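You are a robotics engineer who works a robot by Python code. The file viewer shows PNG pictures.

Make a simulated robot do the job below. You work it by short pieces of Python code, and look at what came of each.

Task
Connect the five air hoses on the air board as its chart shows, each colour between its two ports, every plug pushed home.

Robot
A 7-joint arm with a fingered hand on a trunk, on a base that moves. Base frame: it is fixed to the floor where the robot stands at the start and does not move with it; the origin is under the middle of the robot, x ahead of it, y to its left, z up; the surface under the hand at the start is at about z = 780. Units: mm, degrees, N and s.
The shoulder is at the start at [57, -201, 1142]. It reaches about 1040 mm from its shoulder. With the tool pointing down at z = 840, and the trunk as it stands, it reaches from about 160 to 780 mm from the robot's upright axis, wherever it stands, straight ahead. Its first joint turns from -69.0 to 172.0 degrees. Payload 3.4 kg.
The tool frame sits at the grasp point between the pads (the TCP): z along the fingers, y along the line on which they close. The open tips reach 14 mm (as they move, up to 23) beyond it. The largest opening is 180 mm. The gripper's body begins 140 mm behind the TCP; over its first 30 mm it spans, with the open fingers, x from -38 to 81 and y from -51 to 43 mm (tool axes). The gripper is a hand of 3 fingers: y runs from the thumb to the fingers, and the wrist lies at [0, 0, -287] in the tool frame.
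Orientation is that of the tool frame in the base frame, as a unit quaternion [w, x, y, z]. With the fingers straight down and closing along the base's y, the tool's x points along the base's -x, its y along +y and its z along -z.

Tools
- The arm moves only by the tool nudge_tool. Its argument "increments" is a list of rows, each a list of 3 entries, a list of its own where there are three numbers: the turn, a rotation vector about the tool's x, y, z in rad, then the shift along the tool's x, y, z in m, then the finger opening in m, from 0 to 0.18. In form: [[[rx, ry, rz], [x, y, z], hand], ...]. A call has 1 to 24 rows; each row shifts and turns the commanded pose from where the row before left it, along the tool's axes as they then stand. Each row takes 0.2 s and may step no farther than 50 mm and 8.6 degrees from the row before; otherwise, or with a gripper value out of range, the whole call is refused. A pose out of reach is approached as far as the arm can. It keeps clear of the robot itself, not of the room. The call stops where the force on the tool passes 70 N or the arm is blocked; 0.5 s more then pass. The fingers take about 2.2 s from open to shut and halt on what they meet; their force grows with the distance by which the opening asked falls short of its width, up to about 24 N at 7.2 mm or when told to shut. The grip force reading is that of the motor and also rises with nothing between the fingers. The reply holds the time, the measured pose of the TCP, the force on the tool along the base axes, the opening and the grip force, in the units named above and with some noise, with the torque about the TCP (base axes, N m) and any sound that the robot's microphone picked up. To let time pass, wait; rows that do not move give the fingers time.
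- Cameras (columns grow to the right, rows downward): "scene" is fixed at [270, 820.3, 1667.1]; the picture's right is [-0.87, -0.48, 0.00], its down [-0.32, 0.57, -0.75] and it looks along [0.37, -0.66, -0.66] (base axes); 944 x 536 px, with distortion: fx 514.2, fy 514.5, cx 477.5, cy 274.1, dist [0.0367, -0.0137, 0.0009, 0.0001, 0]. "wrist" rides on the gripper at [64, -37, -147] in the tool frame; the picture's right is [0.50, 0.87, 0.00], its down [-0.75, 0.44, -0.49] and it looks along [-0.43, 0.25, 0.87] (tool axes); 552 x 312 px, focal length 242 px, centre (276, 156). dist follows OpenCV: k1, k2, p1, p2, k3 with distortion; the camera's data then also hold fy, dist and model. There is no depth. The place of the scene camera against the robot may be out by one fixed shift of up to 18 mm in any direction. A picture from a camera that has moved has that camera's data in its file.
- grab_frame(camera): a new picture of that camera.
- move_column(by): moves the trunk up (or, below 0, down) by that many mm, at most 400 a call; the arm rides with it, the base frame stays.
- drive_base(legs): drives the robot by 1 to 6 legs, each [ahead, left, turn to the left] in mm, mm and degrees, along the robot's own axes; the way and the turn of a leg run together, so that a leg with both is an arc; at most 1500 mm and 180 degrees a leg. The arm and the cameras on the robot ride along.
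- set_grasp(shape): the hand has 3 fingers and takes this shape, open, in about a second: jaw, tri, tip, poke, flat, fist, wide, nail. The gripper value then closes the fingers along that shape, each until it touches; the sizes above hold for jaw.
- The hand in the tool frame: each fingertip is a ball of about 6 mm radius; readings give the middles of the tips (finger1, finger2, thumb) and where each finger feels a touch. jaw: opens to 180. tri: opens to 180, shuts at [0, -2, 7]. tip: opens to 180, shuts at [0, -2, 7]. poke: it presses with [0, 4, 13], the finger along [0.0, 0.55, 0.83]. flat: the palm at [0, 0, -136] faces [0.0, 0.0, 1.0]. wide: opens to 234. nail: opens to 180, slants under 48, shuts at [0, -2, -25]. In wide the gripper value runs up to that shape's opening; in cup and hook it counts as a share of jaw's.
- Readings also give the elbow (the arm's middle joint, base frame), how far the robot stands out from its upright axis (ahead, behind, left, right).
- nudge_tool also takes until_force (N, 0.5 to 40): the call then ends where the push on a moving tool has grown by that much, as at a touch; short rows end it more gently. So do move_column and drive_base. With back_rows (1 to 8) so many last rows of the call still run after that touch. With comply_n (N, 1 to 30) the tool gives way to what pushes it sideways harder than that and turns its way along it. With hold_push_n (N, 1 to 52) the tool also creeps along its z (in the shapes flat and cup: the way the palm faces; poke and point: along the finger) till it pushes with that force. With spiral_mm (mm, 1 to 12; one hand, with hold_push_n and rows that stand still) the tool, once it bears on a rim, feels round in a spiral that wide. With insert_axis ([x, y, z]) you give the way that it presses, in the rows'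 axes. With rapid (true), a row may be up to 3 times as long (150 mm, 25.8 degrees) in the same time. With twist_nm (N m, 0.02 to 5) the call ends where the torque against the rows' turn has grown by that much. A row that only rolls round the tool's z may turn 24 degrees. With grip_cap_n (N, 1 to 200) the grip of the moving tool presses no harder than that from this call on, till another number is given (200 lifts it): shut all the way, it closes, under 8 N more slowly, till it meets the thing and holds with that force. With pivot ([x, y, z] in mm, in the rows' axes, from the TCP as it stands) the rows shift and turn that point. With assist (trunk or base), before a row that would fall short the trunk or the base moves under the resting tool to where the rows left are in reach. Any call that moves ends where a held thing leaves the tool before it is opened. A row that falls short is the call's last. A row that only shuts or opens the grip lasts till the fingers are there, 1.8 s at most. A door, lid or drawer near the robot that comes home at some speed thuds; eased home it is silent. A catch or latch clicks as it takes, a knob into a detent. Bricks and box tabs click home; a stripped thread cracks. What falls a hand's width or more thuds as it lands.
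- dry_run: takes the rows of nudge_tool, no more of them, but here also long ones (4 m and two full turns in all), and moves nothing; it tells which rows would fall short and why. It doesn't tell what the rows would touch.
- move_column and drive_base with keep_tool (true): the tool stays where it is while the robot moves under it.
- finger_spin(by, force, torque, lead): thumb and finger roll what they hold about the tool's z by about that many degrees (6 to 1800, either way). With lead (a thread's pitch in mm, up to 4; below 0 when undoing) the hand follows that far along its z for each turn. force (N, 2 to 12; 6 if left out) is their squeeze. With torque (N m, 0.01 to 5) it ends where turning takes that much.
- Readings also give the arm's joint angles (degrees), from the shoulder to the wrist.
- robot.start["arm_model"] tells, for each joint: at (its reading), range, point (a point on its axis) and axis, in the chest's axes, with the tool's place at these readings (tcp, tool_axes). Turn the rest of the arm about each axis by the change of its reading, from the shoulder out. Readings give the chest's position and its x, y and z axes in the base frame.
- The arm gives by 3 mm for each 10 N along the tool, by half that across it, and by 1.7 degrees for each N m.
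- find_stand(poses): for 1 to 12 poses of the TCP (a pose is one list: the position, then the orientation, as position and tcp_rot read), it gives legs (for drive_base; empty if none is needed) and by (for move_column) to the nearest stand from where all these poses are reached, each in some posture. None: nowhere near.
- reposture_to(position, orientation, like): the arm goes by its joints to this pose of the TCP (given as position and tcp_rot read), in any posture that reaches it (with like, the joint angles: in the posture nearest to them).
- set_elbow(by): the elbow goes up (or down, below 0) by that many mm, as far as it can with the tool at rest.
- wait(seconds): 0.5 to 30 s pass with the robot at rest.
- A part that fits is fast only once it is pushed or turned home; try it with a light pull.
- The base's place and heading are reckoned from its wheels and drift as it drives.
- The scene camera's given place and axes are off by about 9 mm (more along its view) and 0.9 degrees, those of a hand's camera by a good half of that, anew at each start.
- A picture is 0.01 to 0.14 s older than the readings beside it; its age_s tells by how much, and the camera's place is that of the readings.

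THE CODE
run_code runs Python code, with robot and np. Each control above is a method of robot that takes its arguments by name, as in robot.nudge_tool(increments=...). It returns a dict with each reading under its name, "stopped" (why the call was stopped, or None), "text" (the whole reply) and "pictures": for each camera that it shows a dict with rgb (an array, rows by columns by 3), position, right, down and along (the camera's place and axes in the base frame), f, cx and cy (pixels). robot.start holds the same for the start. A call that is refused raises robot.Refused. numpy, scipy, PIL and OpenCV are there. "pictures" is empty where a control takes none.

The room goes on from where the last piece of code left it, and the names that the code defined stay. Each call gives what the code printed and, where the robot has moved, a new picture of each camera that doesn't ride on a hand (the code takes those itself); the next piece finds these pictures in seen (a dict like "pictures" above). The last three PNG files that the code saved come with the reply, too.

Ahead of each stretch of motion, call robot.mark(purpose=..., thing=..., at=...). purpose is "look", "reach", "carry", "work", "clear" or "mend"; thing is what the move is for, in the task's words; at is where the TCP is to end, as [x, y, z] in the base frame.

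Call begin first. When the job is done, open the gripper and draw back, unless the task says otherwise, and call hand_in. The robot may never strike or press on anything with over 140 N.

Request:
begin()

```text
The code runs in /workdir/runs/start0.
clock: 0.0
position: [567.2, -47.9, 1265.8]
tcp_rot: [-0.001, 0.0, 1.0, 0.001]
contact_force: [0.7, 0.0, 0.0]
wrist_torque: [0.01, 0.02, -0.02]
grip_width: 179.9
grasp_force: 0.0
shape: jaw
fingertips: [[83.1, 47.9, 6.5], [-82.8, 47.8, 7.2], [0.5, -95.6, 6.9]]
joint angles: [137.5, 17.7, -85.7, 72.7, 124.4, -115.1, -25.5]
elbow: [339.1, -286.1, 1391.1]
trunk travel left (down, up): [-250.0, 292.0]
robot x, y, heading: [1.9, -0.4, -0.0]
stands out: [659.0, 256.0, 239.0, 366.0]
chest position: [42.1, -3.2, 1142.8]
chest axes: [[0.9919, 0.0003, -0.1273], [0.0, 1.0, 0.0027], [0.1273, -0.0027, 0.9919]]
at 0 s; pictures: scene
```

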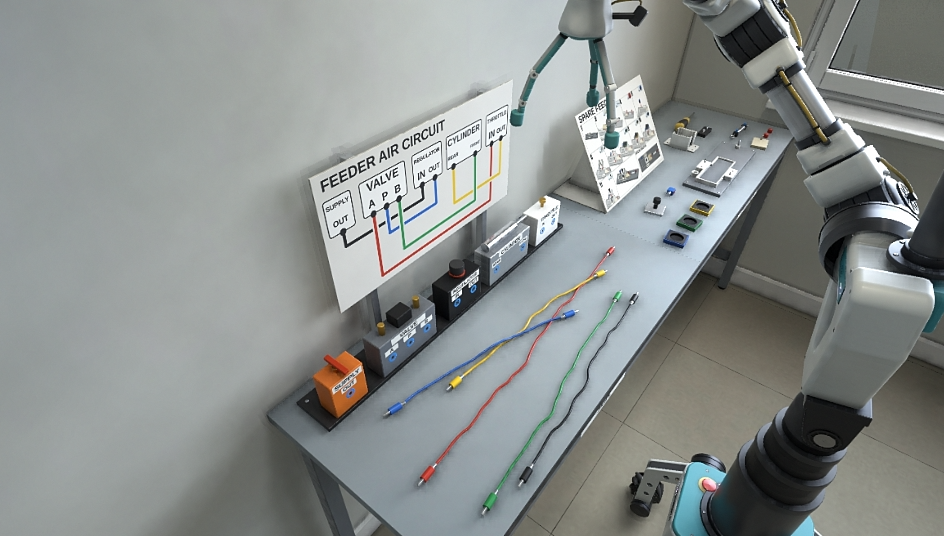

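```python
import cv2, json
from PIL import Image
print({k:(v if k!='pictures' else list(v.keys())) for k,v in robot.start.items() if k!='text'})
sc=robot.start['pictures']['scene']
print({k:v for k,v in sc.items() if k!='rgb'})
def save(img,name,crop=None,s=1):
    if crop: x0,y0,x1,y1=crop; img=img[y0:y1,x0:x1]
    im=Image.fromarray(np.ascontiguousarray(img))
    if s!=1: im=im.resize((int(im.width*s),int(im.height*s)),Image.LANCZOS)
    im.save(name)
save(sc['rgb'],'a.png',(290,70,580,440),4)
save(sc['rgb'],'b.png',(370,230,670,530),4)
r=robot.grab_frame(camera='wrist')
w=r['pictures']['wrist']; print({k:v for k,v in w.items() if k!='rgb'})
save(w['rgb'],'c.png',None,2.5)
```

```text
{'stopped': None, 'clock': 0.0, 'position': [567.2, -47.9, 1265.8], 'tcp_rot': [-0.001, 0.0, 1.0, 0.001], 'contact_force': [0.7, 0.0, 0.0], 'wrist_torque': [0.01, 0.02, -0.02], 'grip_width': 179.9, 'grasp_force': 0.0, 'shape': 'jaw', 'fingertips': [[83.1, 47.9, 6.5], [-82.8, 47.8, 7.2], [0.5, -95.6, 6.9]], 'joint angles': [137.5, 17.7, -85.7, 72.7, 124.4, -115.1, -25.5], 'elbow': [339.1, -286.1, 1391.1], 'trunk travel left (down, up)': [-250.0, 292.0], 'robot x, y, heading': [1.9, -0.4, -0.0], 'stands out': [659.0, 256.0, 239.0, 366.0], 'chest position': [42.1, -3.2, 1142.8], 'chest axes': [[0.9919, 0.0003, -0.1273], [0.0, 1.0, 0.0027], [0.1273, -0.0027, 0.9919]], 'pictures': ['scene', 'wrist'], 'arm_model': {'at': [137.47, 17.67, -85.74, 72.73, 124.42, -115.13, -25.51], 'range': [[-66.0, 170.0], [-23.0, 147.0], [-147.0, 147.0], [2.0, 144.0], [-164.0, 164.0], [-115.0, 115.0], [-172.0, 172.0]], 'point': [[15.6, -122.9, 0.5], [15.6, -197.9, 0.7], [89.6, -232.7, 82.2], [267.2, -283.5, 280.9], [323.3, -208.8, 353.1], [463.0, -39.8, 474.2], [470.2, -40.0, 419.7]], 'axis': [[-0.0003, -1.0, 0.0027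], [0.7394, -0.0021, -0.6733], [0.6414, -0.3019, 0.7053], [-0.7526, -0.0687, 0.6549], [0.3329, 0.8184, 0.4684], [0.8941, -0.4318, 0.119], [0.1299, -0.0043, -0.9915]], 'slides': [False, False, False, False, False, False, False], 'tcp': [500.3, -41.0, 189.4], 'tool_axes': [[-0.9915, 0.0013, -0.1299], [0.0019, 1.0, -0.0041], [0.1299, -0.0043, -0.9915]]}}
{'position': array([ 270. ,  820.3, 1667.1]), 'right': array([-0.8745, -0.4849,  0.    ]), 'down': array([-0.3187,  0.5748, -0.7536]), 'along': array([ 0.3655, -0.6591, -0.6573]), 'f': 514.2, 'cx': 477.5, 'cy': 274.1, 'fy': 514.5, 'dist': array([ 0.0367, -0.0137,  0.0009,  0.0001,  0.    ]), 'model': 'radial', 'age_s': 0.024}
{'position': array([ 502.6,  -84. , 1412.1]), 'right': array([-0.5008,  0.8656,  0.0031]), 'down': array([0.7545, 0.4348, 0.4915]), 'along': array([ 0.4241,  0.2485, -0.8709]), 'f': 241.7, 'cx': 276.0, 'cy': 156.0, 'age_s': 0.039}
at 0 s; pictures: a.png, b.png, c.png
```

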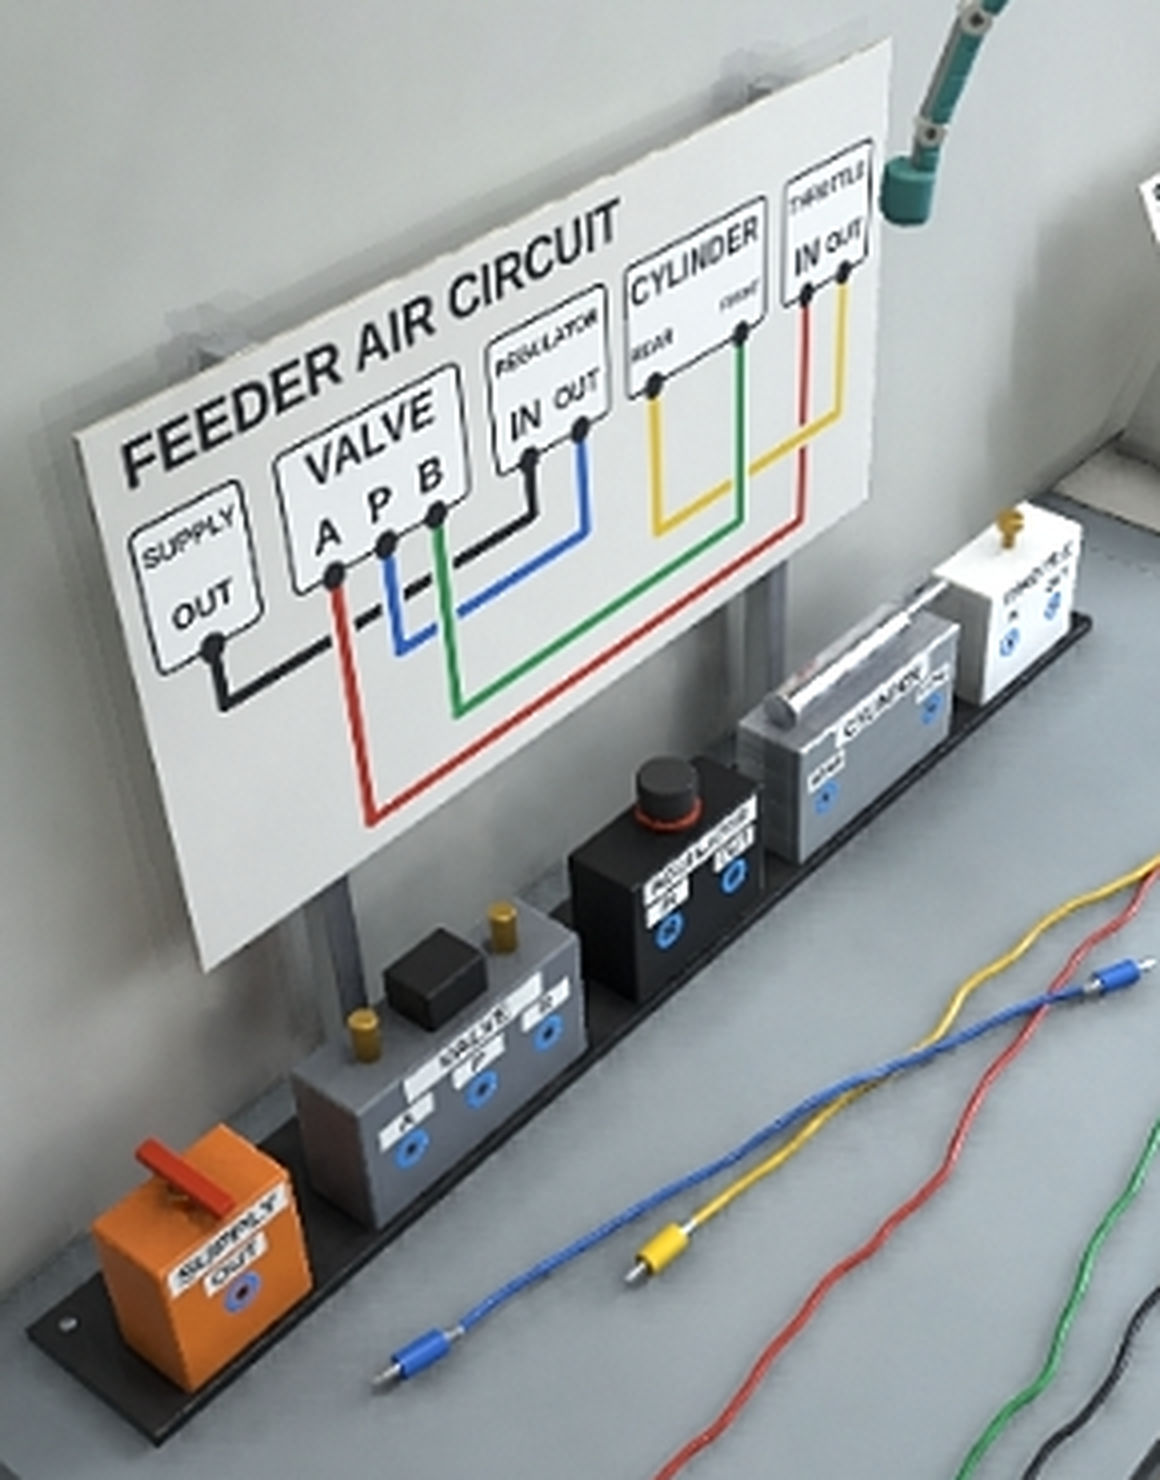

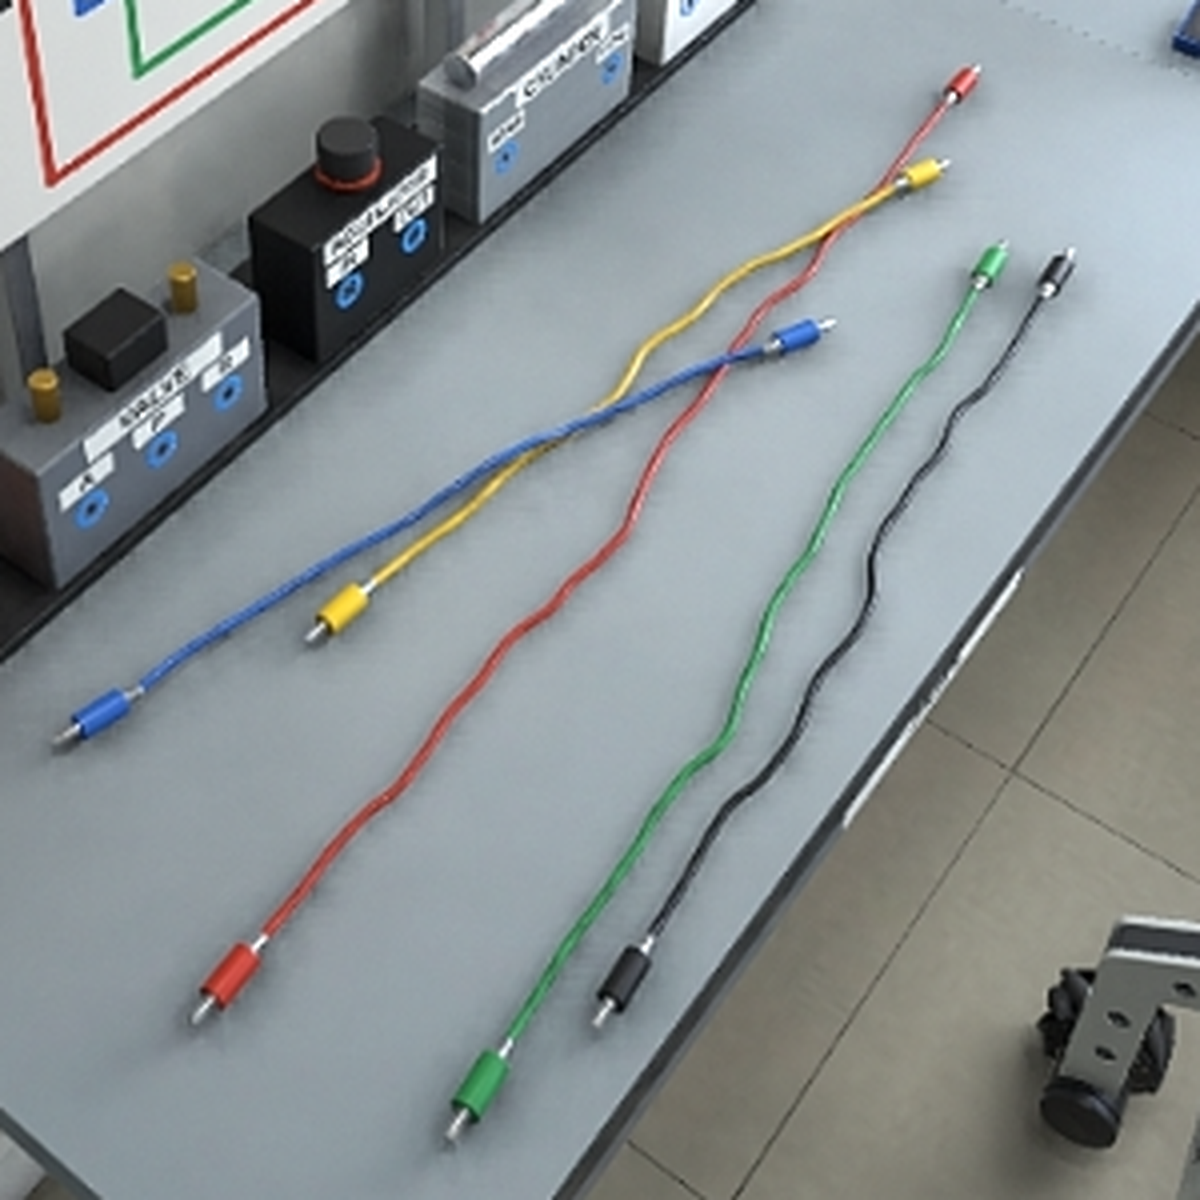

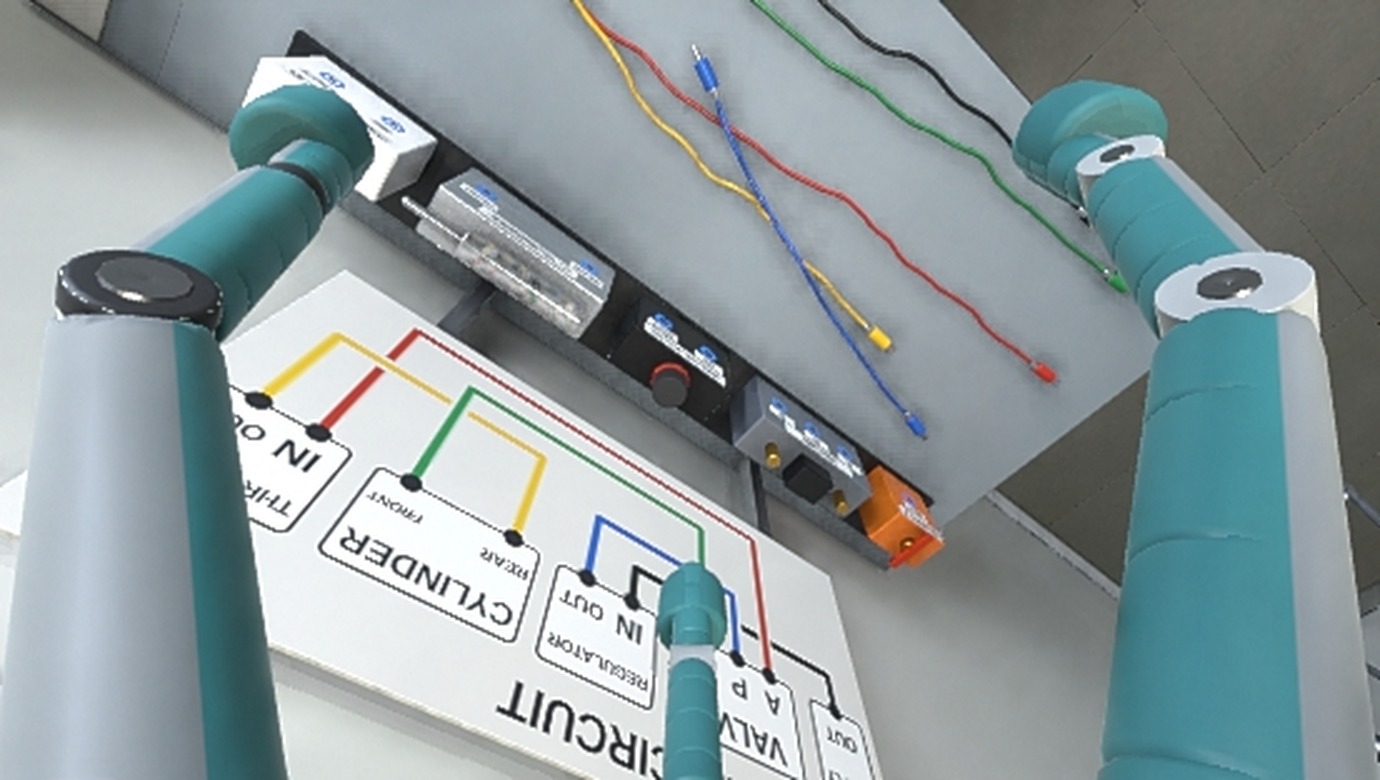

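```python
from scipy.spatial.transform import Rotation as Rot
from scipy.optimize import least_squares
np.set_printoptions(precision=2,suppress=True,linewidth=150)
def camR(c): return np.array([c['right'],c['down'],c['along']],float)
def Kof(c): return np.array([[c['f'],0,c['cx']],[0,c.get('fy',c['f']),c['cy']],[0,0,1.]])
def ray(c,uv):
    p=cv2.undistortPoints(np.array(uv,float).reshape(1,1,2),Kof(c),np.array(c.get('dist',np.zeros(5)),float)).ravel()
    d=camR(c).T@np.array([p[0],p[1],1.]); return d/np.linalg.norm(d)
def proj(c,P):
    P=np.atleast_2d(np.array(P,float)); q=(P-c['position'])@camR(c).T
    uv,_=cv2.projectPoints(q.reshape(-1,1,3),np.zeros(3),np.zeros(3),Kof(c),np.array(c.get('dist',np.zeros(5)),float))
    return uv.reshape(-1,2)
def onz(c,uv,z):
    d=ray(c,uv); return c['position']+d*(z-c['position'][2])/d[2]
def tri(obs):
    A=np.zeros((3,3));b=np.zeros(3)
    for c,uv in obs:
        d=ray(c,uv);M=np.eye(3)-np.outer(d,d);A+=M;b+=M@c['position']
    P=np.linalg.solve(A,b)
    return P,[np.linalg.norm(np.cross(P-c['position'],ray(c,uv))) for c,uv in obs]
# average some frames for less grain
def avg(cam,n=6):
    fs=[robot.grab_frame(camera=cam) for _ in range(n)]
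    c=dict(fs[-1]['pictures'][cam]); c['rgb']=np.mean([f['pictures'][cam]['rgb'].astype(float) for f in fs],0).round().astype(np.uint8)
    c['rd']=[{k:v for k,v in f.items() if k not in('pictures','text')} for f in fs]
    return c
S0=avg('scene'); W0=avg('wrist')
print(W0['rd'][0])
A=lambda x,y:(290+(x+.5)/4-.5,70+(y+.5)/4-.5)
B=lambda x,y:(370+(x+.5)/4-.5,230+(y+.5)/4-.5)
C=lambda x,y:((x+.5)/2.5-.5,(y+.5)/2.5-.5)
pairs={'sup':(A(241,1291),C(911,500)),'A':(A(410,1149),C(845,454)),'P':(A(481,1087),C(814,430)),'B':(A(547,1032),C(779,405)),
'rin':(A(668,931),C(706,353)),'rout':(A(733,876),C(662,320)),'rear':(A(824,797),C(589,267)),'front':(A(931,708),C(486,192)),'tin':(A(1009,642),C(392,124)),'tout':(A(1053,604),C(332,79)),
'blueL':(B(101,713),C(916,424)),'blueR':(B(797,336),C(706,73)),'yelL':(B(343,607),C(879,337)),'redL':(B(231,973),C(1045,373)),
'chartBL':(A(205,972),C(829,575)),'chartBR':(A(868,497),C(345,270)),'knob':(A(667,775),C(670,390))}
for k,(a,b) in pairs.items():
    P,e=tri([(S0,a),(W0,b)]); print(k,P,np.round(e,1))
for k,p in dict(blueL=(101,713),blueR=(797,336),yelL=(343,607),yelR=(926,174),redL=(231,973),redR=(963,82),grL=(481,1084),grR=(991,263),bkL=(624,977),bkR=(1057,272)).items():
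    print(k,onz(S0,B(*p),787))
save(S0['rgb'],'a.png',(300,280,480,430),7)
save(S0['rgb'],'b.png',(440,180,580,320),8)
save(S0['rgb'],'c.png',(490,0,680,170),6)
```

```text
{'stopped': None, 'taken': ''}
sup [789.57 403.75 819.46] [0.1 0.1]
A [773.07 289.11 817.93] [1.7 1.7]
P [763.65 236.17 819.22] [1.2 1.2]
B [756.59 182.62 816.53] [1.6 1.6]
rin [741.67  76.91 813.31] [2.7 2.7]
rout [731.52  16.33 813.36] [2.8 2.8]
rear [717.13 -76.01 814.  ] [3.1 3.1]
front [ 698.27 -193.2   813.54] [4.3 4.3]
tin [ 683.86 -288.93  812.27] [5. 5.]
tout [ 674.15 -344.81  813.29] [4.9 4.9]
blueL [713.67 366.82 773.56] [0.3 0.3]
blueR [507.46 -61.05 767.34] [3.6 3.6]
yelL [641.47 250.76 773.27] [1.6 1.6]
redL [579.87 451.48 775.13] [0.8 0.8]
chartBL [869.8  310.39 921.33] [0.3 0.3]
chartBR [ 779.17 -251.57  923.44] [4.5 4.5]
knob [758.42  43.34 902.17] [1.6 1.6]
blueL [706.69 373.66 787.  ]
blueR [498.8  -42.55 787.  ]
yelL [634.06 259.55 787.  ]
yelR [ 479.77 -221.79  787.  ]
redL [574.88 456.33 787.  ]
redR [ 489.11 -326.61  787.  ]
grL [453.22 446.03 787.  ]
grR [ 417.26 -160.36  787.  ]
bkL [419.67 372.41 787.  ]
bkR [ 379.43 -172.21  787.  ]
at 0 s; pictures: a.png, b.png, c.png
```

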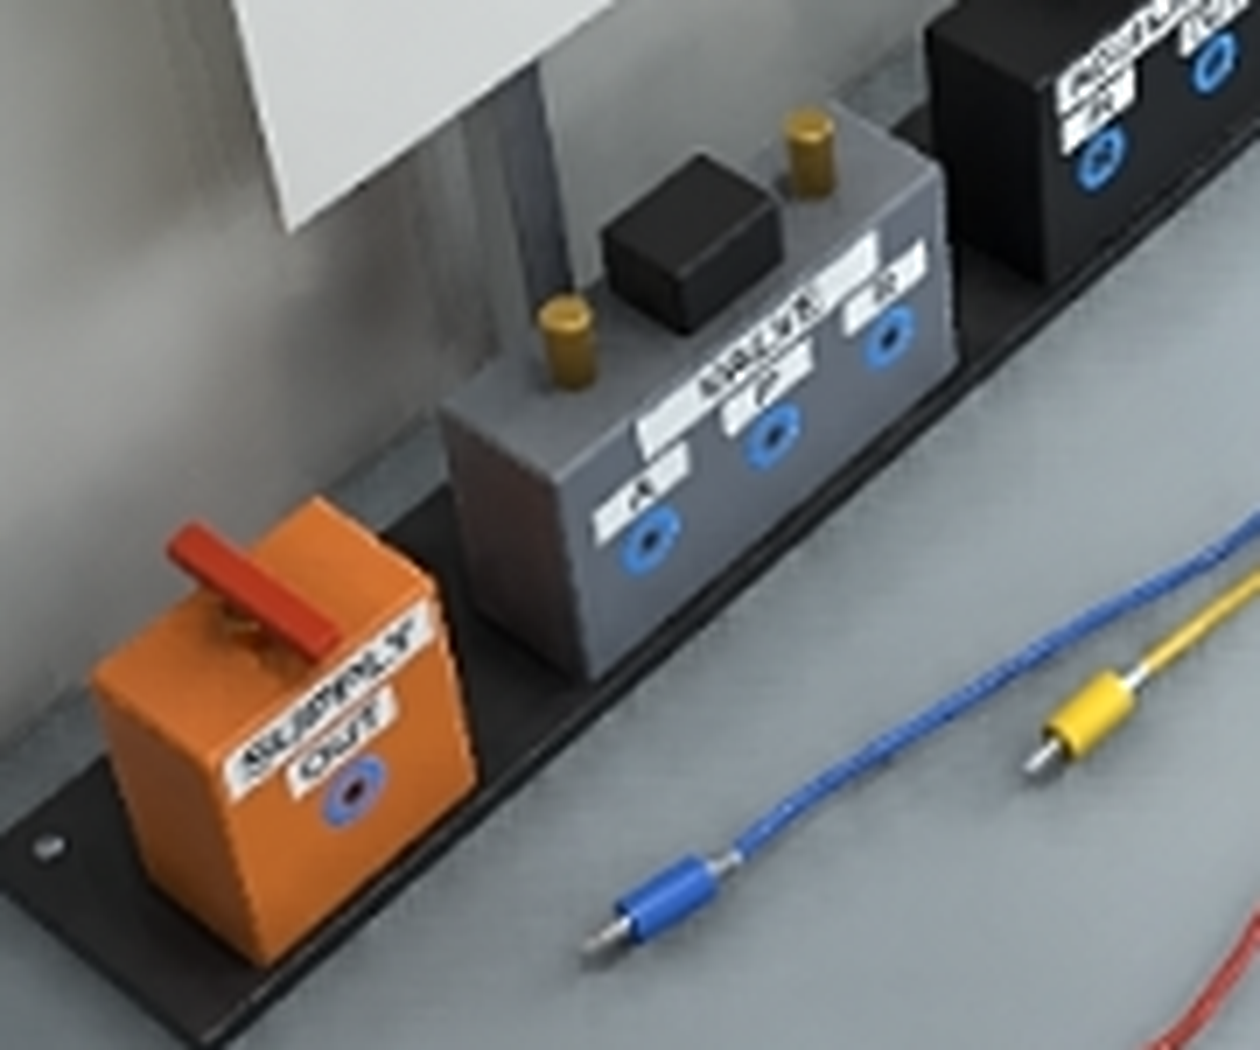

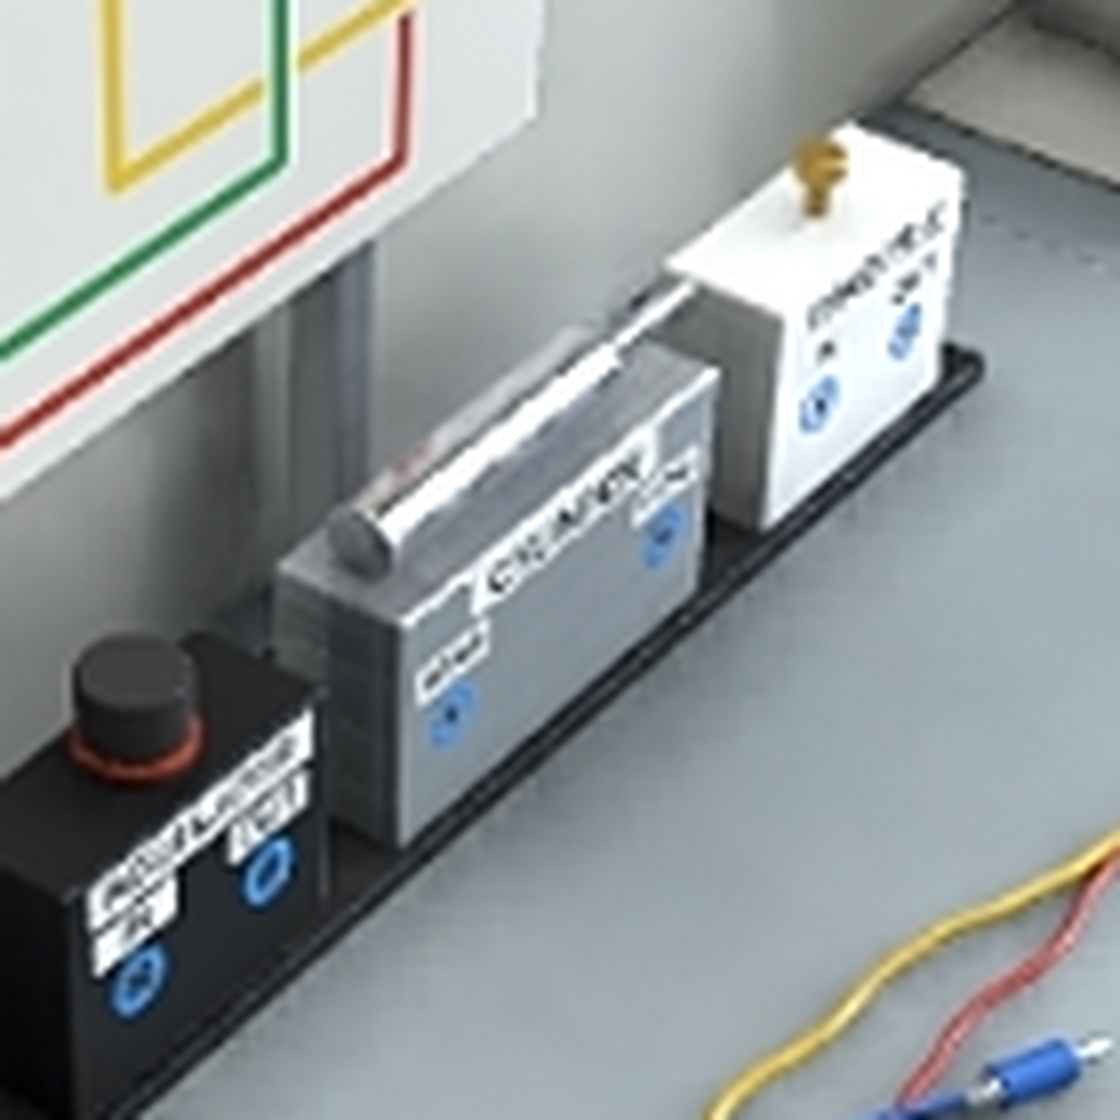

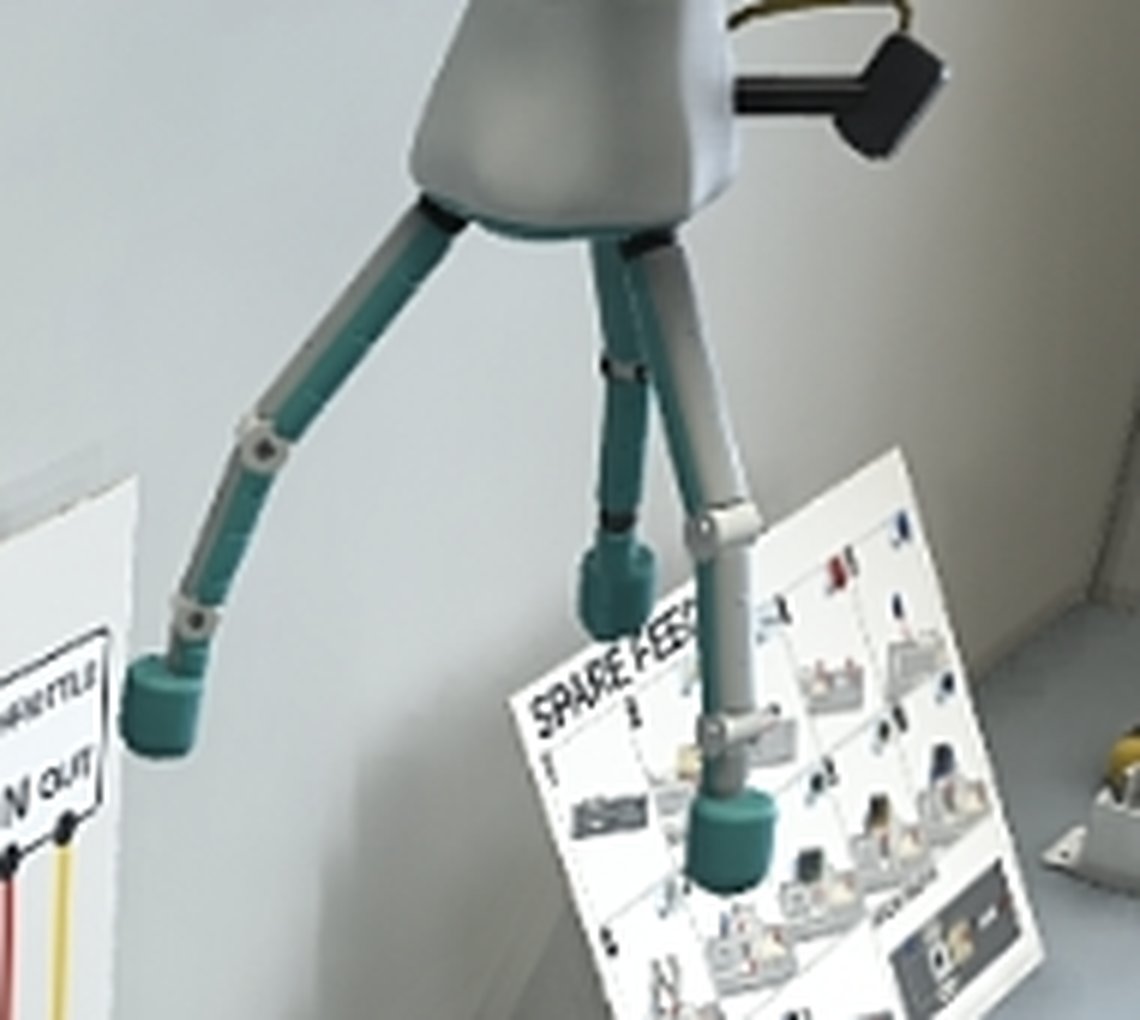

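```python
def Rq(q): return Rot.from_quat([q[1],q[2],q[3],q[0]]).as_matrix()
def qR(R): x=Rot.from_matrix(R).as_quat(); return [float(x[3]),float(x[0]),float(x[1]),float(x[2])]
st=robot.start
def crop(img,box,s):
    x0,y0,x1,y1=box
    return cv2.resize(np.ascontiguousarray(img[y0:y1,x0:x1]),None,fx=s,fy=s,interpolation=cv2.INTER_CUBIC)
def dots(im,box,s,uv,col=(255,0,0),r=3):
    for u,v in uv: cv2.circle(im,(int(round((u-box[0]+.5)*s-.5)),int(round((v-box[1]+.5)*s-.5))),r,col,-1)
    return im
R0=Rq(st['tcp_rot']);p0=np.array(st['position'])
tips=p0+np.array(st['fingertips'])@R0.T
print(tips, proj(W0,tips), proj(S0,tips))
ims=[]
for t in tips:
    for c,s,h in((W0,5,45),(S0,10,22)):
        u,v=proj(c,t)[0].round().astype(int); box=(u-h,max(v-h,0),u+h,max(v-h,0)+2*h)
        im=crop(c['rgb'],box,s)
        dots(im,box,s,proj(c,t))
        ims.append(cv2.resize(im,(450,450)))
Image.fromarray(np.vstack([np.hstack(ims[0::2]),np.hstack(ims[1::2])])).save('a.png')
def Rdown(yaw):  # tool down; -x of the tool points along yaw
    return Rot.from_euler('z',yaw,degrees=True).as_matrix()@np.diag([-1.,1,-1])
poses=[[755,410,830]+qR(Rdown(-9)),[645,-340,830]+qR(Rdown(-9)),[453,446,797]+qR(Rdown(85)),[575,456,797]+qR(Rdown(80)),[489,-327,797]+qR(Rdown(-90)),[379,-172,797]+qR(Rdown(-95)),[707,374,797]+qR(Rdown(70)),[499,-43,797]+qR(Rdown(-125))]
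print(robot.find_stand(poses=poses))
for p in poses: print(robot.find_stand(poses=[p])['text'])
```

```text
[[ 484.09    0.01 1259.56]
 [ 649.99   -0.09 1258.53]
 [ 566.69 -143.49 1258.71]] [[411.07  69.16]
 [274.16 236.39]
 [136.82  68.41]] [[600.07 138.67]
 [513.13 119.19]
 [583.63 100.11]]
{'stopped': None, 'text': 'legs: [[150.0, 300.0, 0.0]]\nby: -100.0', 'legs': [[150.0, 300.0, 0.0]], 'by': -100.0, 'pictures': {}}
legs: [[225.0, 225.0, 0.0]]
by: -100.0
legs: []
by: 0.0
legs: [[75.0, 150.0, 0.0]]
by: 0.0
legs: [[150.0, 150.0, 0.0]]
by: -100.0
legs: []
by: 0.0
legs: []
by: 0.0
legs: [[225.0, 150.0, 0.0]]
by: 0.0
legs: []
by: 0.0
at 0 s; pictures: scene, a.png
```

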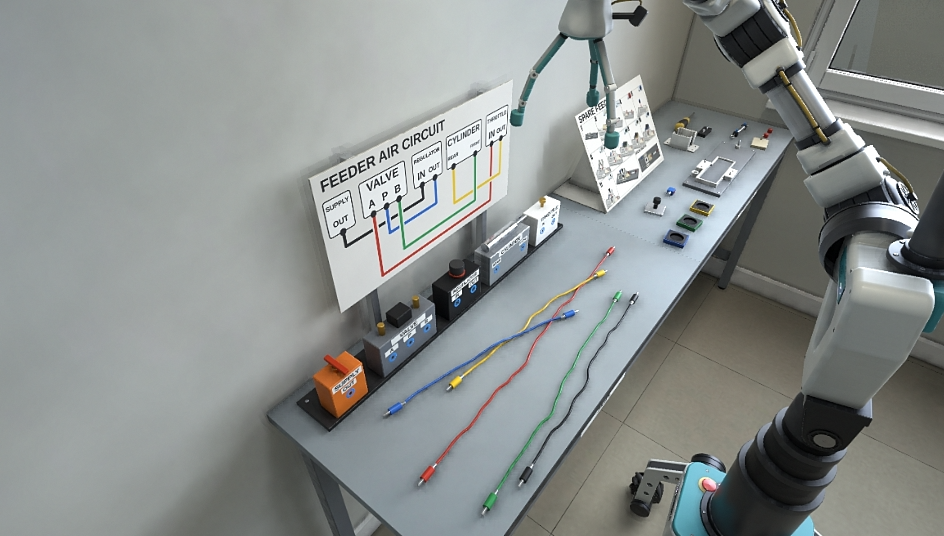

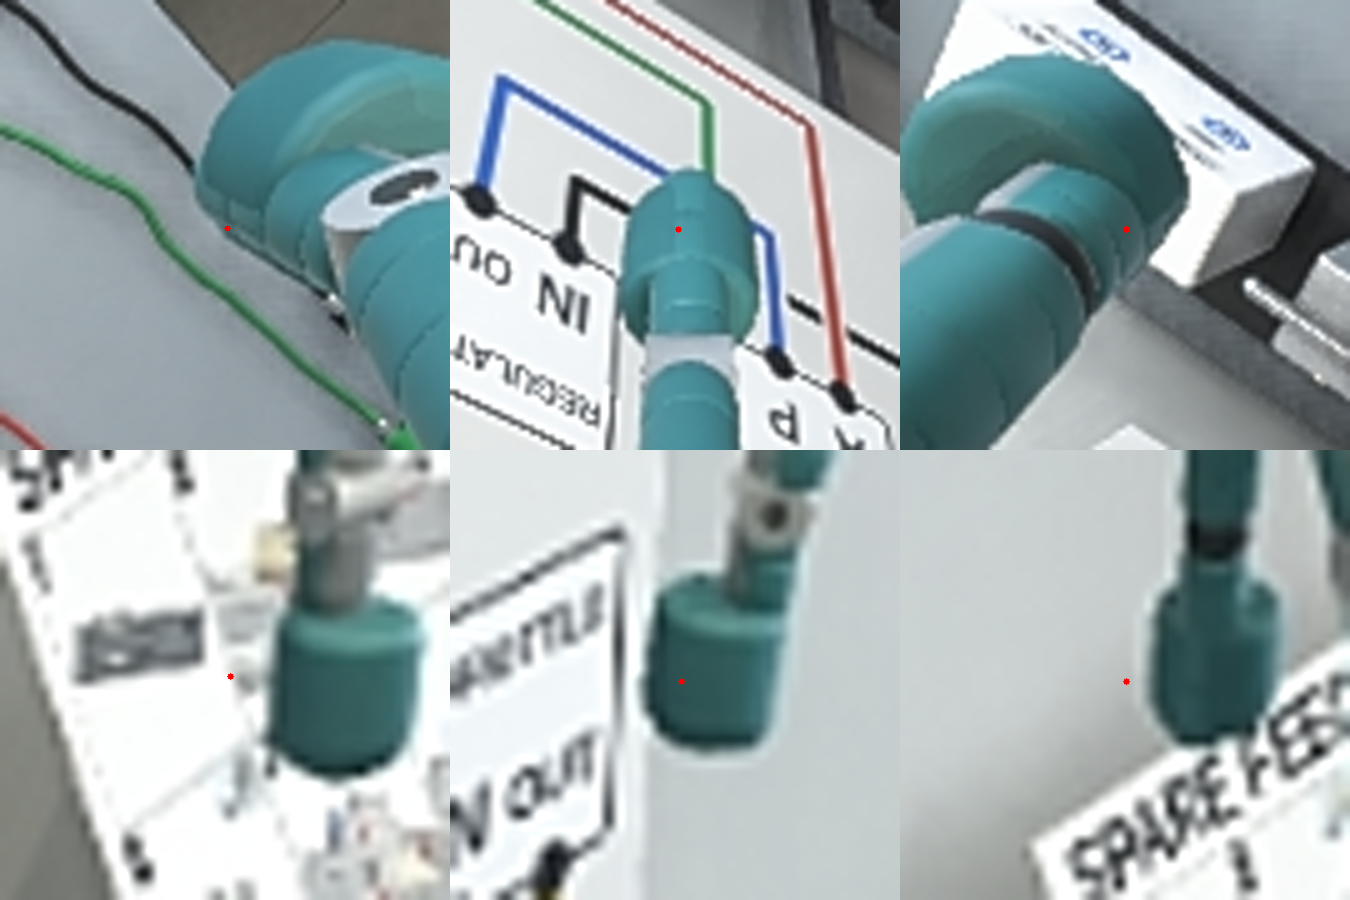

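```python
for k,p in dict(backleft=(266,414),leftedge=(397,535),front1=(513,531),front2=(620,372),front3=(700,262),frontright=(784,128)).items(): print(k,onz(S0,p,780))
n_in=np.array([np.cos(np.radians(-8.8)),np.sin(np.radians(-8.8)),0])
def onplane(c,uv,P,n):
    d=ray(c,uv); return c['position']+d*((P-c['position'])@n)/(d@n)
Pf=np.array([741.7,76.9,813.])
Pc=np.array([869.8,310.4,921.])
print('chart',[onplane(S0,p,Pc,n_in) for p in [(309,178),(512,80),(341,312),(507,194)]], (Pc-Pf)@n_in)
D=lambda x,y:(300+(x+.5)/7-.5,280+(y+.5)/7-.5)
for k,p in dict(supTL=(212,765),supTR=(430,585),supBL=(262,965),supBR=(475,780),supPort=(353,790),valTL=(558,478),valTR=(940,168),valBL=(592,680),valBR=(958,358),A=(651,540),P=(773,435),B=(890,338),lever=(330,640)).items(): print(k,onplane(S0,D(*p),Pf,n_in))
for k,p in dict(tip=(587,953),front=(632,920),rear=(705,872),fer=(738,856),ytip=(1028,770),yfront=(1060,738),yrear=(1120,690),yfer=(1146,671)).items(): print(k,onz(S0,D(*p),775))
print('wheel',onz(S0,(643,505),50),onz(S0,(705,460),100))
am=robot.start['arm_model']
AX=np.array(am['axis']);PT=np.array(am['point']);Q0=np.array(am['at']);RG=np.array(am['range'])
T0R=np.array(am['tool_axes']).T;T0p=np.array(am['tcp'])
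def fk(q):
    R=np.eye(3);t=np.zeros(3);pts=[]
    for i in range(7):
        pts.append(R@PT[i]+t)
        Ri=Rot.from_rotvec(AX[i]/np.linalg.norm(AX[i])*np.radians(q[i]-Q0[i])).as_matrix()
        t=t+R@(PT[i]-Ri@PT[i]);R=R@Ri
    return R@T0p+t,R@T0R,pts
CR=np.array(st['chest axes']).T;Cp=np.array(st['chest position'])
p,R,pts=fk(Q0);print(CR@p+Cp,CR@R,[CR@x+Cp for x in pts])
save(S0['rgb'],'a.png',(240,380,860,536),2.5)
```

```text
backleft [926.14 504.35 780.  ]
leftedge [562.25 567.18 780.  ]
front1 [397.54 468.91 780.  ]
front2 [340.81  61.78 780.  ]
front3 [ 265.85 -401.83  780.  ]
frontright [  151.2  -1380.71   780.  ]
chart [array([ 869.32,  307.27, 1230.69]), array([ 780.67, -265.37, 1219.48]), array([869.67, 309.57, 922.13]), array([ 780.59, -265.83,  911.55])] 90.86986289098044
supTL [797.82 439.43 868.14]
supTR [785.97 362.84 867.59]
supBL [798.3  442.51 778.57]
supBR [785.94 362.69 777.09]
supPort [791.97 401.65 815.26]
valTL [778.42 314.07 867.74]
valTR [752.99 149.81 864.38]
valBL [778.63 315.45 775.55]
valBR [752.75 148.25 774.43]
A [773.92 285.03 812.17]
P [765.72 232.06 811.91]
B [757.4  178.33 810.04]
lever [791.23 396.82 877.71]
tip [721.85 393.47 775.  ]
front [717.15 378.42 775.  ]
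rear [708.25 355.01 775.  ]
fer [703.01 345.86 775.  ]
ytip [644.64 279.01 775.  ]
yfront [642.3  264.42 775.  ]
yrear [635.51 240.3  775.  ]
yfer [632.18 230.24 775.  ]
wheel [181.24 -90.22  50.  ] [  48.47 -306.34  100.  ]
[ 562.46  -44.56 1266.87] [[-1.  0.  0.]
 [ 0.  1. -0.]
 [-0. -0. -1.]] [array([  57.64, -126.1 , 1140.98]), array([  57.66, -201.1 , 1140.97]), array([ 141.44, -236.1 , 1212.3 ]), array([ 342.89, -287.38, 1386.64]), array([ 407.73, -212.86, 1451.32]), array([ 561.72,  -44.14, 1554.11]), array([ 561.92,  -44.19, 1499.14])]
at 0 s; pictures: a.png
```

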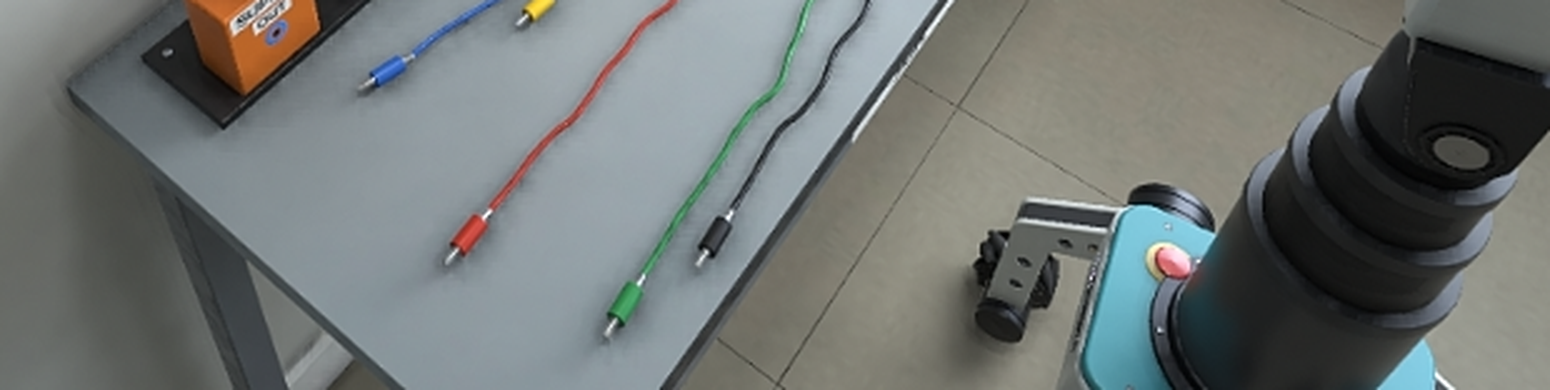

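```python
E=lambda x,y:(490+(x+.5)/6-.5,(y+.5)/6-.5)
# bundle: scene camera correction + wrist mount correction from common points
WC_p=np.array([64,-37,-147.])
WC_R=camR(W0)@R0   # rows in tool frame
WC_p=R0.T@(W0['position']-p0); print(WC_p,WC_R)
def adj(c,x):
    c2=dict(c);Rm=camR(c)@Rot.from_rotvec(x[3:6]).as_matrix().T
    c2['right'],c2['down'],c2['along']=Rm; c2['position']=c['position']+x[:3];return c2
rad=[np.array([np.cos(a),np.sin(a),0]) for a in np.radians([30,150,270])]
obsF={0:[(712,535),(714,735),(732,840)],1:[(263,450),(196,620),(160,705)],2:[(622,370),(618,522),(616,590)]}
def res(x):
    c=adj(S0,x[:6]);w=adj(W0,x[6:12]);r=list(x[:3]/7)+list(x[3:6]/0.009)+list(x[6:9]/3)+list(x[9:12]/0.005)
    for i in range(3):
        for j in range(3):
            P=p0+R0@(rad[i]*x[12+2*j]+[0,0,x[13+2*j]])
            r+=list((proj(c,P)[0]-E(*obsF[i][j]))/0.7)
    r.append((x[17]-2)/2)
    for k,(a,b) in pairs.items():
        P,e=tri([(c,a),(w,b)])
        r+=list((proj(c,P)[0]-a)/.4)+list((proj(w,P)[0]-b)/.5)
        if k[:3] in('blu','yel','red'): r.append((P[2]-788)/5)
    return np.array(r)
x0=np.r_[np.zeros(12),78,-70,96,-24,102,2]
s=least_squares(res,x0,x_scale=np.r_[1,1,1,.001,.001,.001,1,1,1,.001,.001,.001,np.ones(6)]);x=s.x
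print(x[:3],np.degrees(x[3:6]),x[6:9],np.degrees(x[9:12]),x[12:],s.cost)
XS=x[:6].copy();S0c=adj(S0,XS);W0c=adj(W0,x[6:12])
for k,(a,b) in pairs.items():
    P,e=tri([(S0c,a),(W0c,b)]); print(k,P,np.round(e,1))
nn=R0@np.cross(rad[1],[0,0,1.])
for p in [(440,210),(263,450),(196,620),(160,705),(158,757),(122,705),(200,705)]:
    q=R0.T@(onplane(S0c,E(*p),p0,nn)-p0);print(p,q@rad[1],q[2])
```

```text
[  64.89  -35.81 -146.24] [[ 0.5   0.87 -0.  ]
 [-0.75  0.44 -0.49]
 [-0.43  0.25  0.87]]
[ 8.41 -4.49 -7.75] [-0.43  0.08  0.49] [1.82 2.96 2.45] [ 0.29 -0.17  0.06] [ 76.34 -75.22  91.75 -25.05 102.83   1.01] 9.282854727460583
sup [790.08 405.6  830.59] [0.2 0.2]
A [774.77 292.28 828.49] [0.8 0.8]
P [765.88 239.88 829.52] [0.1 0.1]
B [759.29 186.83 826.71] [0.1 0.1]
rin [745.24  82.04 823.37] [0.3 0.3]
rout [735.53  22.   823.46] [0.1 0.1]
rear [721.72 -69.42 824.36] [0.4 0.4]
front [ 703.37 -185.    824.87] [0.1 0.1]
tin [ 689.16 -278.7   825.03] [0.3 0.3]
tout [ 679.47 -332.89  827.24] [0.1 0.1]
blueL [715.23 368.47 785.99] [0.4 0.4]
blueR [514.33 -54.5  782.4 ] [0.2 0.2]
yelL [644.78 253.46 785.72] [0.1 0.1]
redL [582.7  450.98 788.85] [0.1 0.1]
chartBL [870.99 314.33 929.29] [0.2 0.2]
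chartBR [ 785.72 -244.99  929.45] [0. 0.]
knob [762.7   48.78 909.67] [1. 1.]
(440, 210) 33.44402245926985 -138.79334971164747
(263, 450) 76.57973118234557 -74.98656097794043
(196, 620) 92.6254604112634 -25.597656943566196
(160, 705) 101.86734383870407 0.5296875003487845
(158, 757) 101.58093761033322 17.024253965826592
(122, 705) 113.34086046568511 0.5167268275610707
(200, 705) 89.78910917119381 0.5462766569850411
at 0 s; pictures: none, as the robot has not moved
```

```python
def Rpen(psi,al,roll=0):
    ps,a=np.radians([psi,al]);d=np.array([np.cos(ps),np.sin(ps),0]);up=np.array([0,0,1.])
    z=np.cos(a)*d-np.sin(a)*up;y=-np.sin(a)*d-np.cos(a)*up
    R=np.array([np.cross(y,z),y,z]).T
    return Rot.from_rotvec(d*np.radians(roll)).as_matrix()@R
AXn=AX/np.linalg.norm(AX,axis=1)[:,None]
def rodr(a,t):
    K=np.array([[0,-a[2],a[1]],[a[2],0,-a[0]],[-a[1],a[0],0]]);return np.eye(3)+np.sin(t)*K+(1-np.cos(t))*K@K
def fkJ(q):
    R=np.eye(3);t=np.zeros(3);pts=[];ax=[]
    for i in range(7):
        pts.append(R@PT[i]+t);ax.append(R@AXn[i])
        Ri=rodr(AXn[i],np.radians(q[i]-Q0[i]));t=t+R@(PT[i]-Ri@PT[i]);R=R@Ri
    p=R@T0p+t;J=np.array([np.r_[np.cross(ax[i],p-pts[i])/300,ax[i]] for i in range(7)]).T
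    return p,R@T0R,pts,J
mid=RG.mean(1);hw=(RG[:,1]-RG[:,0])/2
def ik(p,R,q,Cp,CR=CR,it=60,ns=0.08):
    p=CR.T@(p-Cp);R=CR.T@R;q=q.copy()
    for k in range(it):
        pp,RR,pts,J=fkJ(q);e=np.r_[(p-pp)/300,Rot.from_matrix(R@RR.T).as_rotvec()]
        Ji=J.T@np.linalg.inv(J@J.T+1e-3*np.eye(6));g=-((q-mid)/hw)**5/np.radians(hw)
        dq=Ji@e+(np.eye(7)-np.linalg.pinv(J)@J)@g*ns*(k<it-5)
        dq*=min(1,0.2/max(abs(dq).max(),1e-9));q=np.clip(q+np.degrees(dq),RG[:,0],RG[:,1])
    return q,np.linalg.norm(e)*300,CR@pts[3]+Cp
def interp(p0,R0,p1,R1,n):
    rv=Rot.from_matrix(R1@R0.T).as_rotvec()
    return [(p0+(p1-p0)*t,Rot.from_rotvec(rv*t).as_matrix()@R0) for t in np.linspace(0,1,n+1)[1:]]
plugs=dict(blueL=(B(101,713),B(62,742),B(140,689)),blueR=(B(797,336),B(832,322),B(765,349)),yelL=(B(343,607),B(310,638),B(375,583)),yelR=(B(926,174),B(950,162),B(897,186)),redL=(B(231,973),B(196,1020),B(266,937)),redR=(B(963,82),B(981,66),B(948,99)),grL=(B(481,1084),B(449,1138),B(510,1042)),grR=(B(991,263),B(1004,241),B(978,288)),bkL=(B(624,977),B(597,1024),B(651,936)),bkR=(B(1057,272),B(1072,248),B(1042,296)))
PL={}
for k,(c,t,f) in plugs.items():
    c,t,f=[onz(S0c,u,786) for u in (c,t,f)];PL[k]=(c,np.degrees(np.arctan2(*(t-f)[1::-1])));print(k,c,round(PL[k][1]))
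PO={k:tri([(S0c,pairs[k][0]),(W0c,pairs[k][1])])[0] for k in ['sup','A','P','B','rin','rout','rear','front','tin','tout']}
seq=[('blueR','rout'),('yelL','rear'),('yelR','tout'),('blueL','P'),('redL','A'),('redR','tin'),('grL','B'),('grR','front'),('bkL','sup'),('bkR','rin')]
def sim(off,verbose=True):
    C2=Cp+off;q=Q0.copy();p,R=p0+off,R0;worst=0
    for a,b in seq:
        for nm,(p1,R1) in ((a,(PL[a][0],Rpen(PL[a][1],35))),(b,(PO[b]-20*n_in,Rpen(-8.8,35)))):
            me=0
            for pp,RR in interp(p,R,p1,R1,10):
                q,e,el=ik(pp,RR,q,C2,it=12);me=max(me,e)
            p,R=p1,R1
            if verbose: print(nm,q.round(0),round(me,1),el.round(0))
for off in ([0,300,0],[-50,300,100]):
    print(off);sim(np.array(off,float))
```

```text
blueL [715.66 368.44 786.  ] 71
blueR [513.2  -50.95 786.  ] -122
yelL [644.74 253.64 786.  ] 77
yelR [ 496.06 -231.85  786.  ] -119
redL [583.61 449.78 786.  ] 83
redR [ 506.5  -337.68  786.  ] -99
grL [462.71 438.39 786.  ] 86
grR [ 432.9  -170.49  786.  ] -91
bkL [430.06 364.53 786.  ] 86
bkR [ 395.18 -182.84  786.  ] -94
[0, 300, 0]
blueR [ 107.   24. -135.   91.  103. -104.    1.] 0.0 [ 417.  -36. 1181.]
rout [ 109.   54. -140.  117.    8.  -58.  -63.] 0.0 [ 303. -198. 1168.]
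yelL [  92.   49. -120.   88.  -14.   30. -100.] 0.0 [ 328. -174. 1099.]
rear [  98.   70. -126.  116.    5.  -49.  -77.] 0.0 [ 217. -253. 1126.]
yelR [  92.   52. -114.   95.   69. -115.  -16.] 8.1 [ 315. -186. 1105.]
tout [  89.   90. -113.   96.   16.  -15. -101.] 0.0 [  88. -286. 1124.]
blueL [ 100.   29. -134.   85.   27.   16. -121.] 0.0 [ 407.  -66. 1138.]
P [ 75.  29. -94. 106.  11. -84. -84.] 0.0 [ 382.  -60. 1004.]
redL [ 101.   28. -133.  103.   34.    8. -135.] 0.0 [ 411.  -58. 1145.]
A [ 70.  21. -88.  99.   9. -86. -88.] 0.0 [389.  -6. 974.]
redR [  56.   64.  -72.   98.   30. -112.  -48.] 15.6 [ 211. -235. 1022.]
tin [ 55.  88. -78. 102.  13. -22. -98.] 0.0 [  98. -284. 1114.]
grL [  86.   41. -114.  125.   50.  -16. -165.] 0.0 [ 359. -132. 1070.]
B [ 61.  34. -78. 109.   5. -83. -96.] 0.0 [334. -90. 948.]
grR [  50.   59.  -73.  128.   30. -115.  -33.] 161.8 [ 214. -215.  979.]
front [ 72.  82. -95. 111.   9. -36. -92.] 68.3 [ 132. -278. 1103.]
bkL [  97.   50. -132.  131.   34.   -5. -153.] 0.0 [ 321. -182. 1118.]
sup [ 69.   3. -85.  82.   7. -87. -91.] 0.0 [400. 110. 962.]
bkR [  10.    5.   -2.  116.  -55. -112. -110.] 129.8 [109.  66. 760.]
rin [  26.   16.  -25.  112.   -9.  -78. -143.] 0.0 [208.   7. 797.]
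[-50, 300, 100]
blueR [  91.   16. -133.   65.   96. -102.   -9.] 0.0 [ 380.   17. 1177.]
rout [  94.   45. -135.   98.    1.  -50.  -56.] 0.0 [ 293. -159. 1204.]
yelL [ 64.  38. -86.  60. -39.  45. -95.] 0.0 [ 280. -113. 1066.]
rear [  90.   58. -128.   96.   -5.  -42.  -61.] 0.0 [ 231. -212. 1192.]
yelR [  73.   40.  -99.   70.   56. -111.  -26.] 0.0 [ 291. -126. 1106.]
tout [ 57.  75. -86.  70. -31.  -3. -55.] 0.0 [ 109. -264. 1158.]
blueL [ 66.  20. -83.  44. -44.  40. -87.] 0.0 [ 328.   -2. 1051.]
P [  94.   17. -133.   89.   19.  -63.  -54.] 0.0 [ 380.    7. 1197.]
redL [  73.   25. -106.   69.  -30.   28.  -91.] 0.0 [ 336.  -34. 1086.]
A [  84.   14. -118.   82.   17.  -67.  -66.] 0.0 [ 374.   32. 1137.]
redR [ 69.  53. -99.  78.  38. -97. -41.] 0.0 [ 230. -191. 1117.]
tin [ 64.  74. -96.  80. -14. -14. -69.] 0.0 [ 120. -262. 1163.]
grL [ 66.  35. -98.  89. -57.  23. -73.] 0.0 [ 290.  -97. 1065.]
B [  89.   27. -126.   93.   13.  -63.  -60.] 0.0 [ 357.  -52. 1173.]
grR [  69.   53. -105.  109.   38. -113.  -22.] 0.0 [ 229. -190. 1113.]
front [  73.   70. -106.   90.   -8.  -28.  -72.] 0.0 [ 153. -251. 1165.]
bkL [ 62.  47. -96.  97. -56.  25. -78.] 0.0 [ 241. -159. 1072.]
sup [  84.   -4. -122.   65.   28.  -65.  -66.] 0.0 [ 377.  150. 1140.]
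bkR [  73.   56. -112.  114.   42. -113.  -15.] 4.2 [ 222. -204. 1133.]
rin [  81.   43. -116.   97.    4.  -58.  -69.] 0.0 [ 295. -140. 1144.]
at 0 s; pictures: none, as the robot has not moved
```

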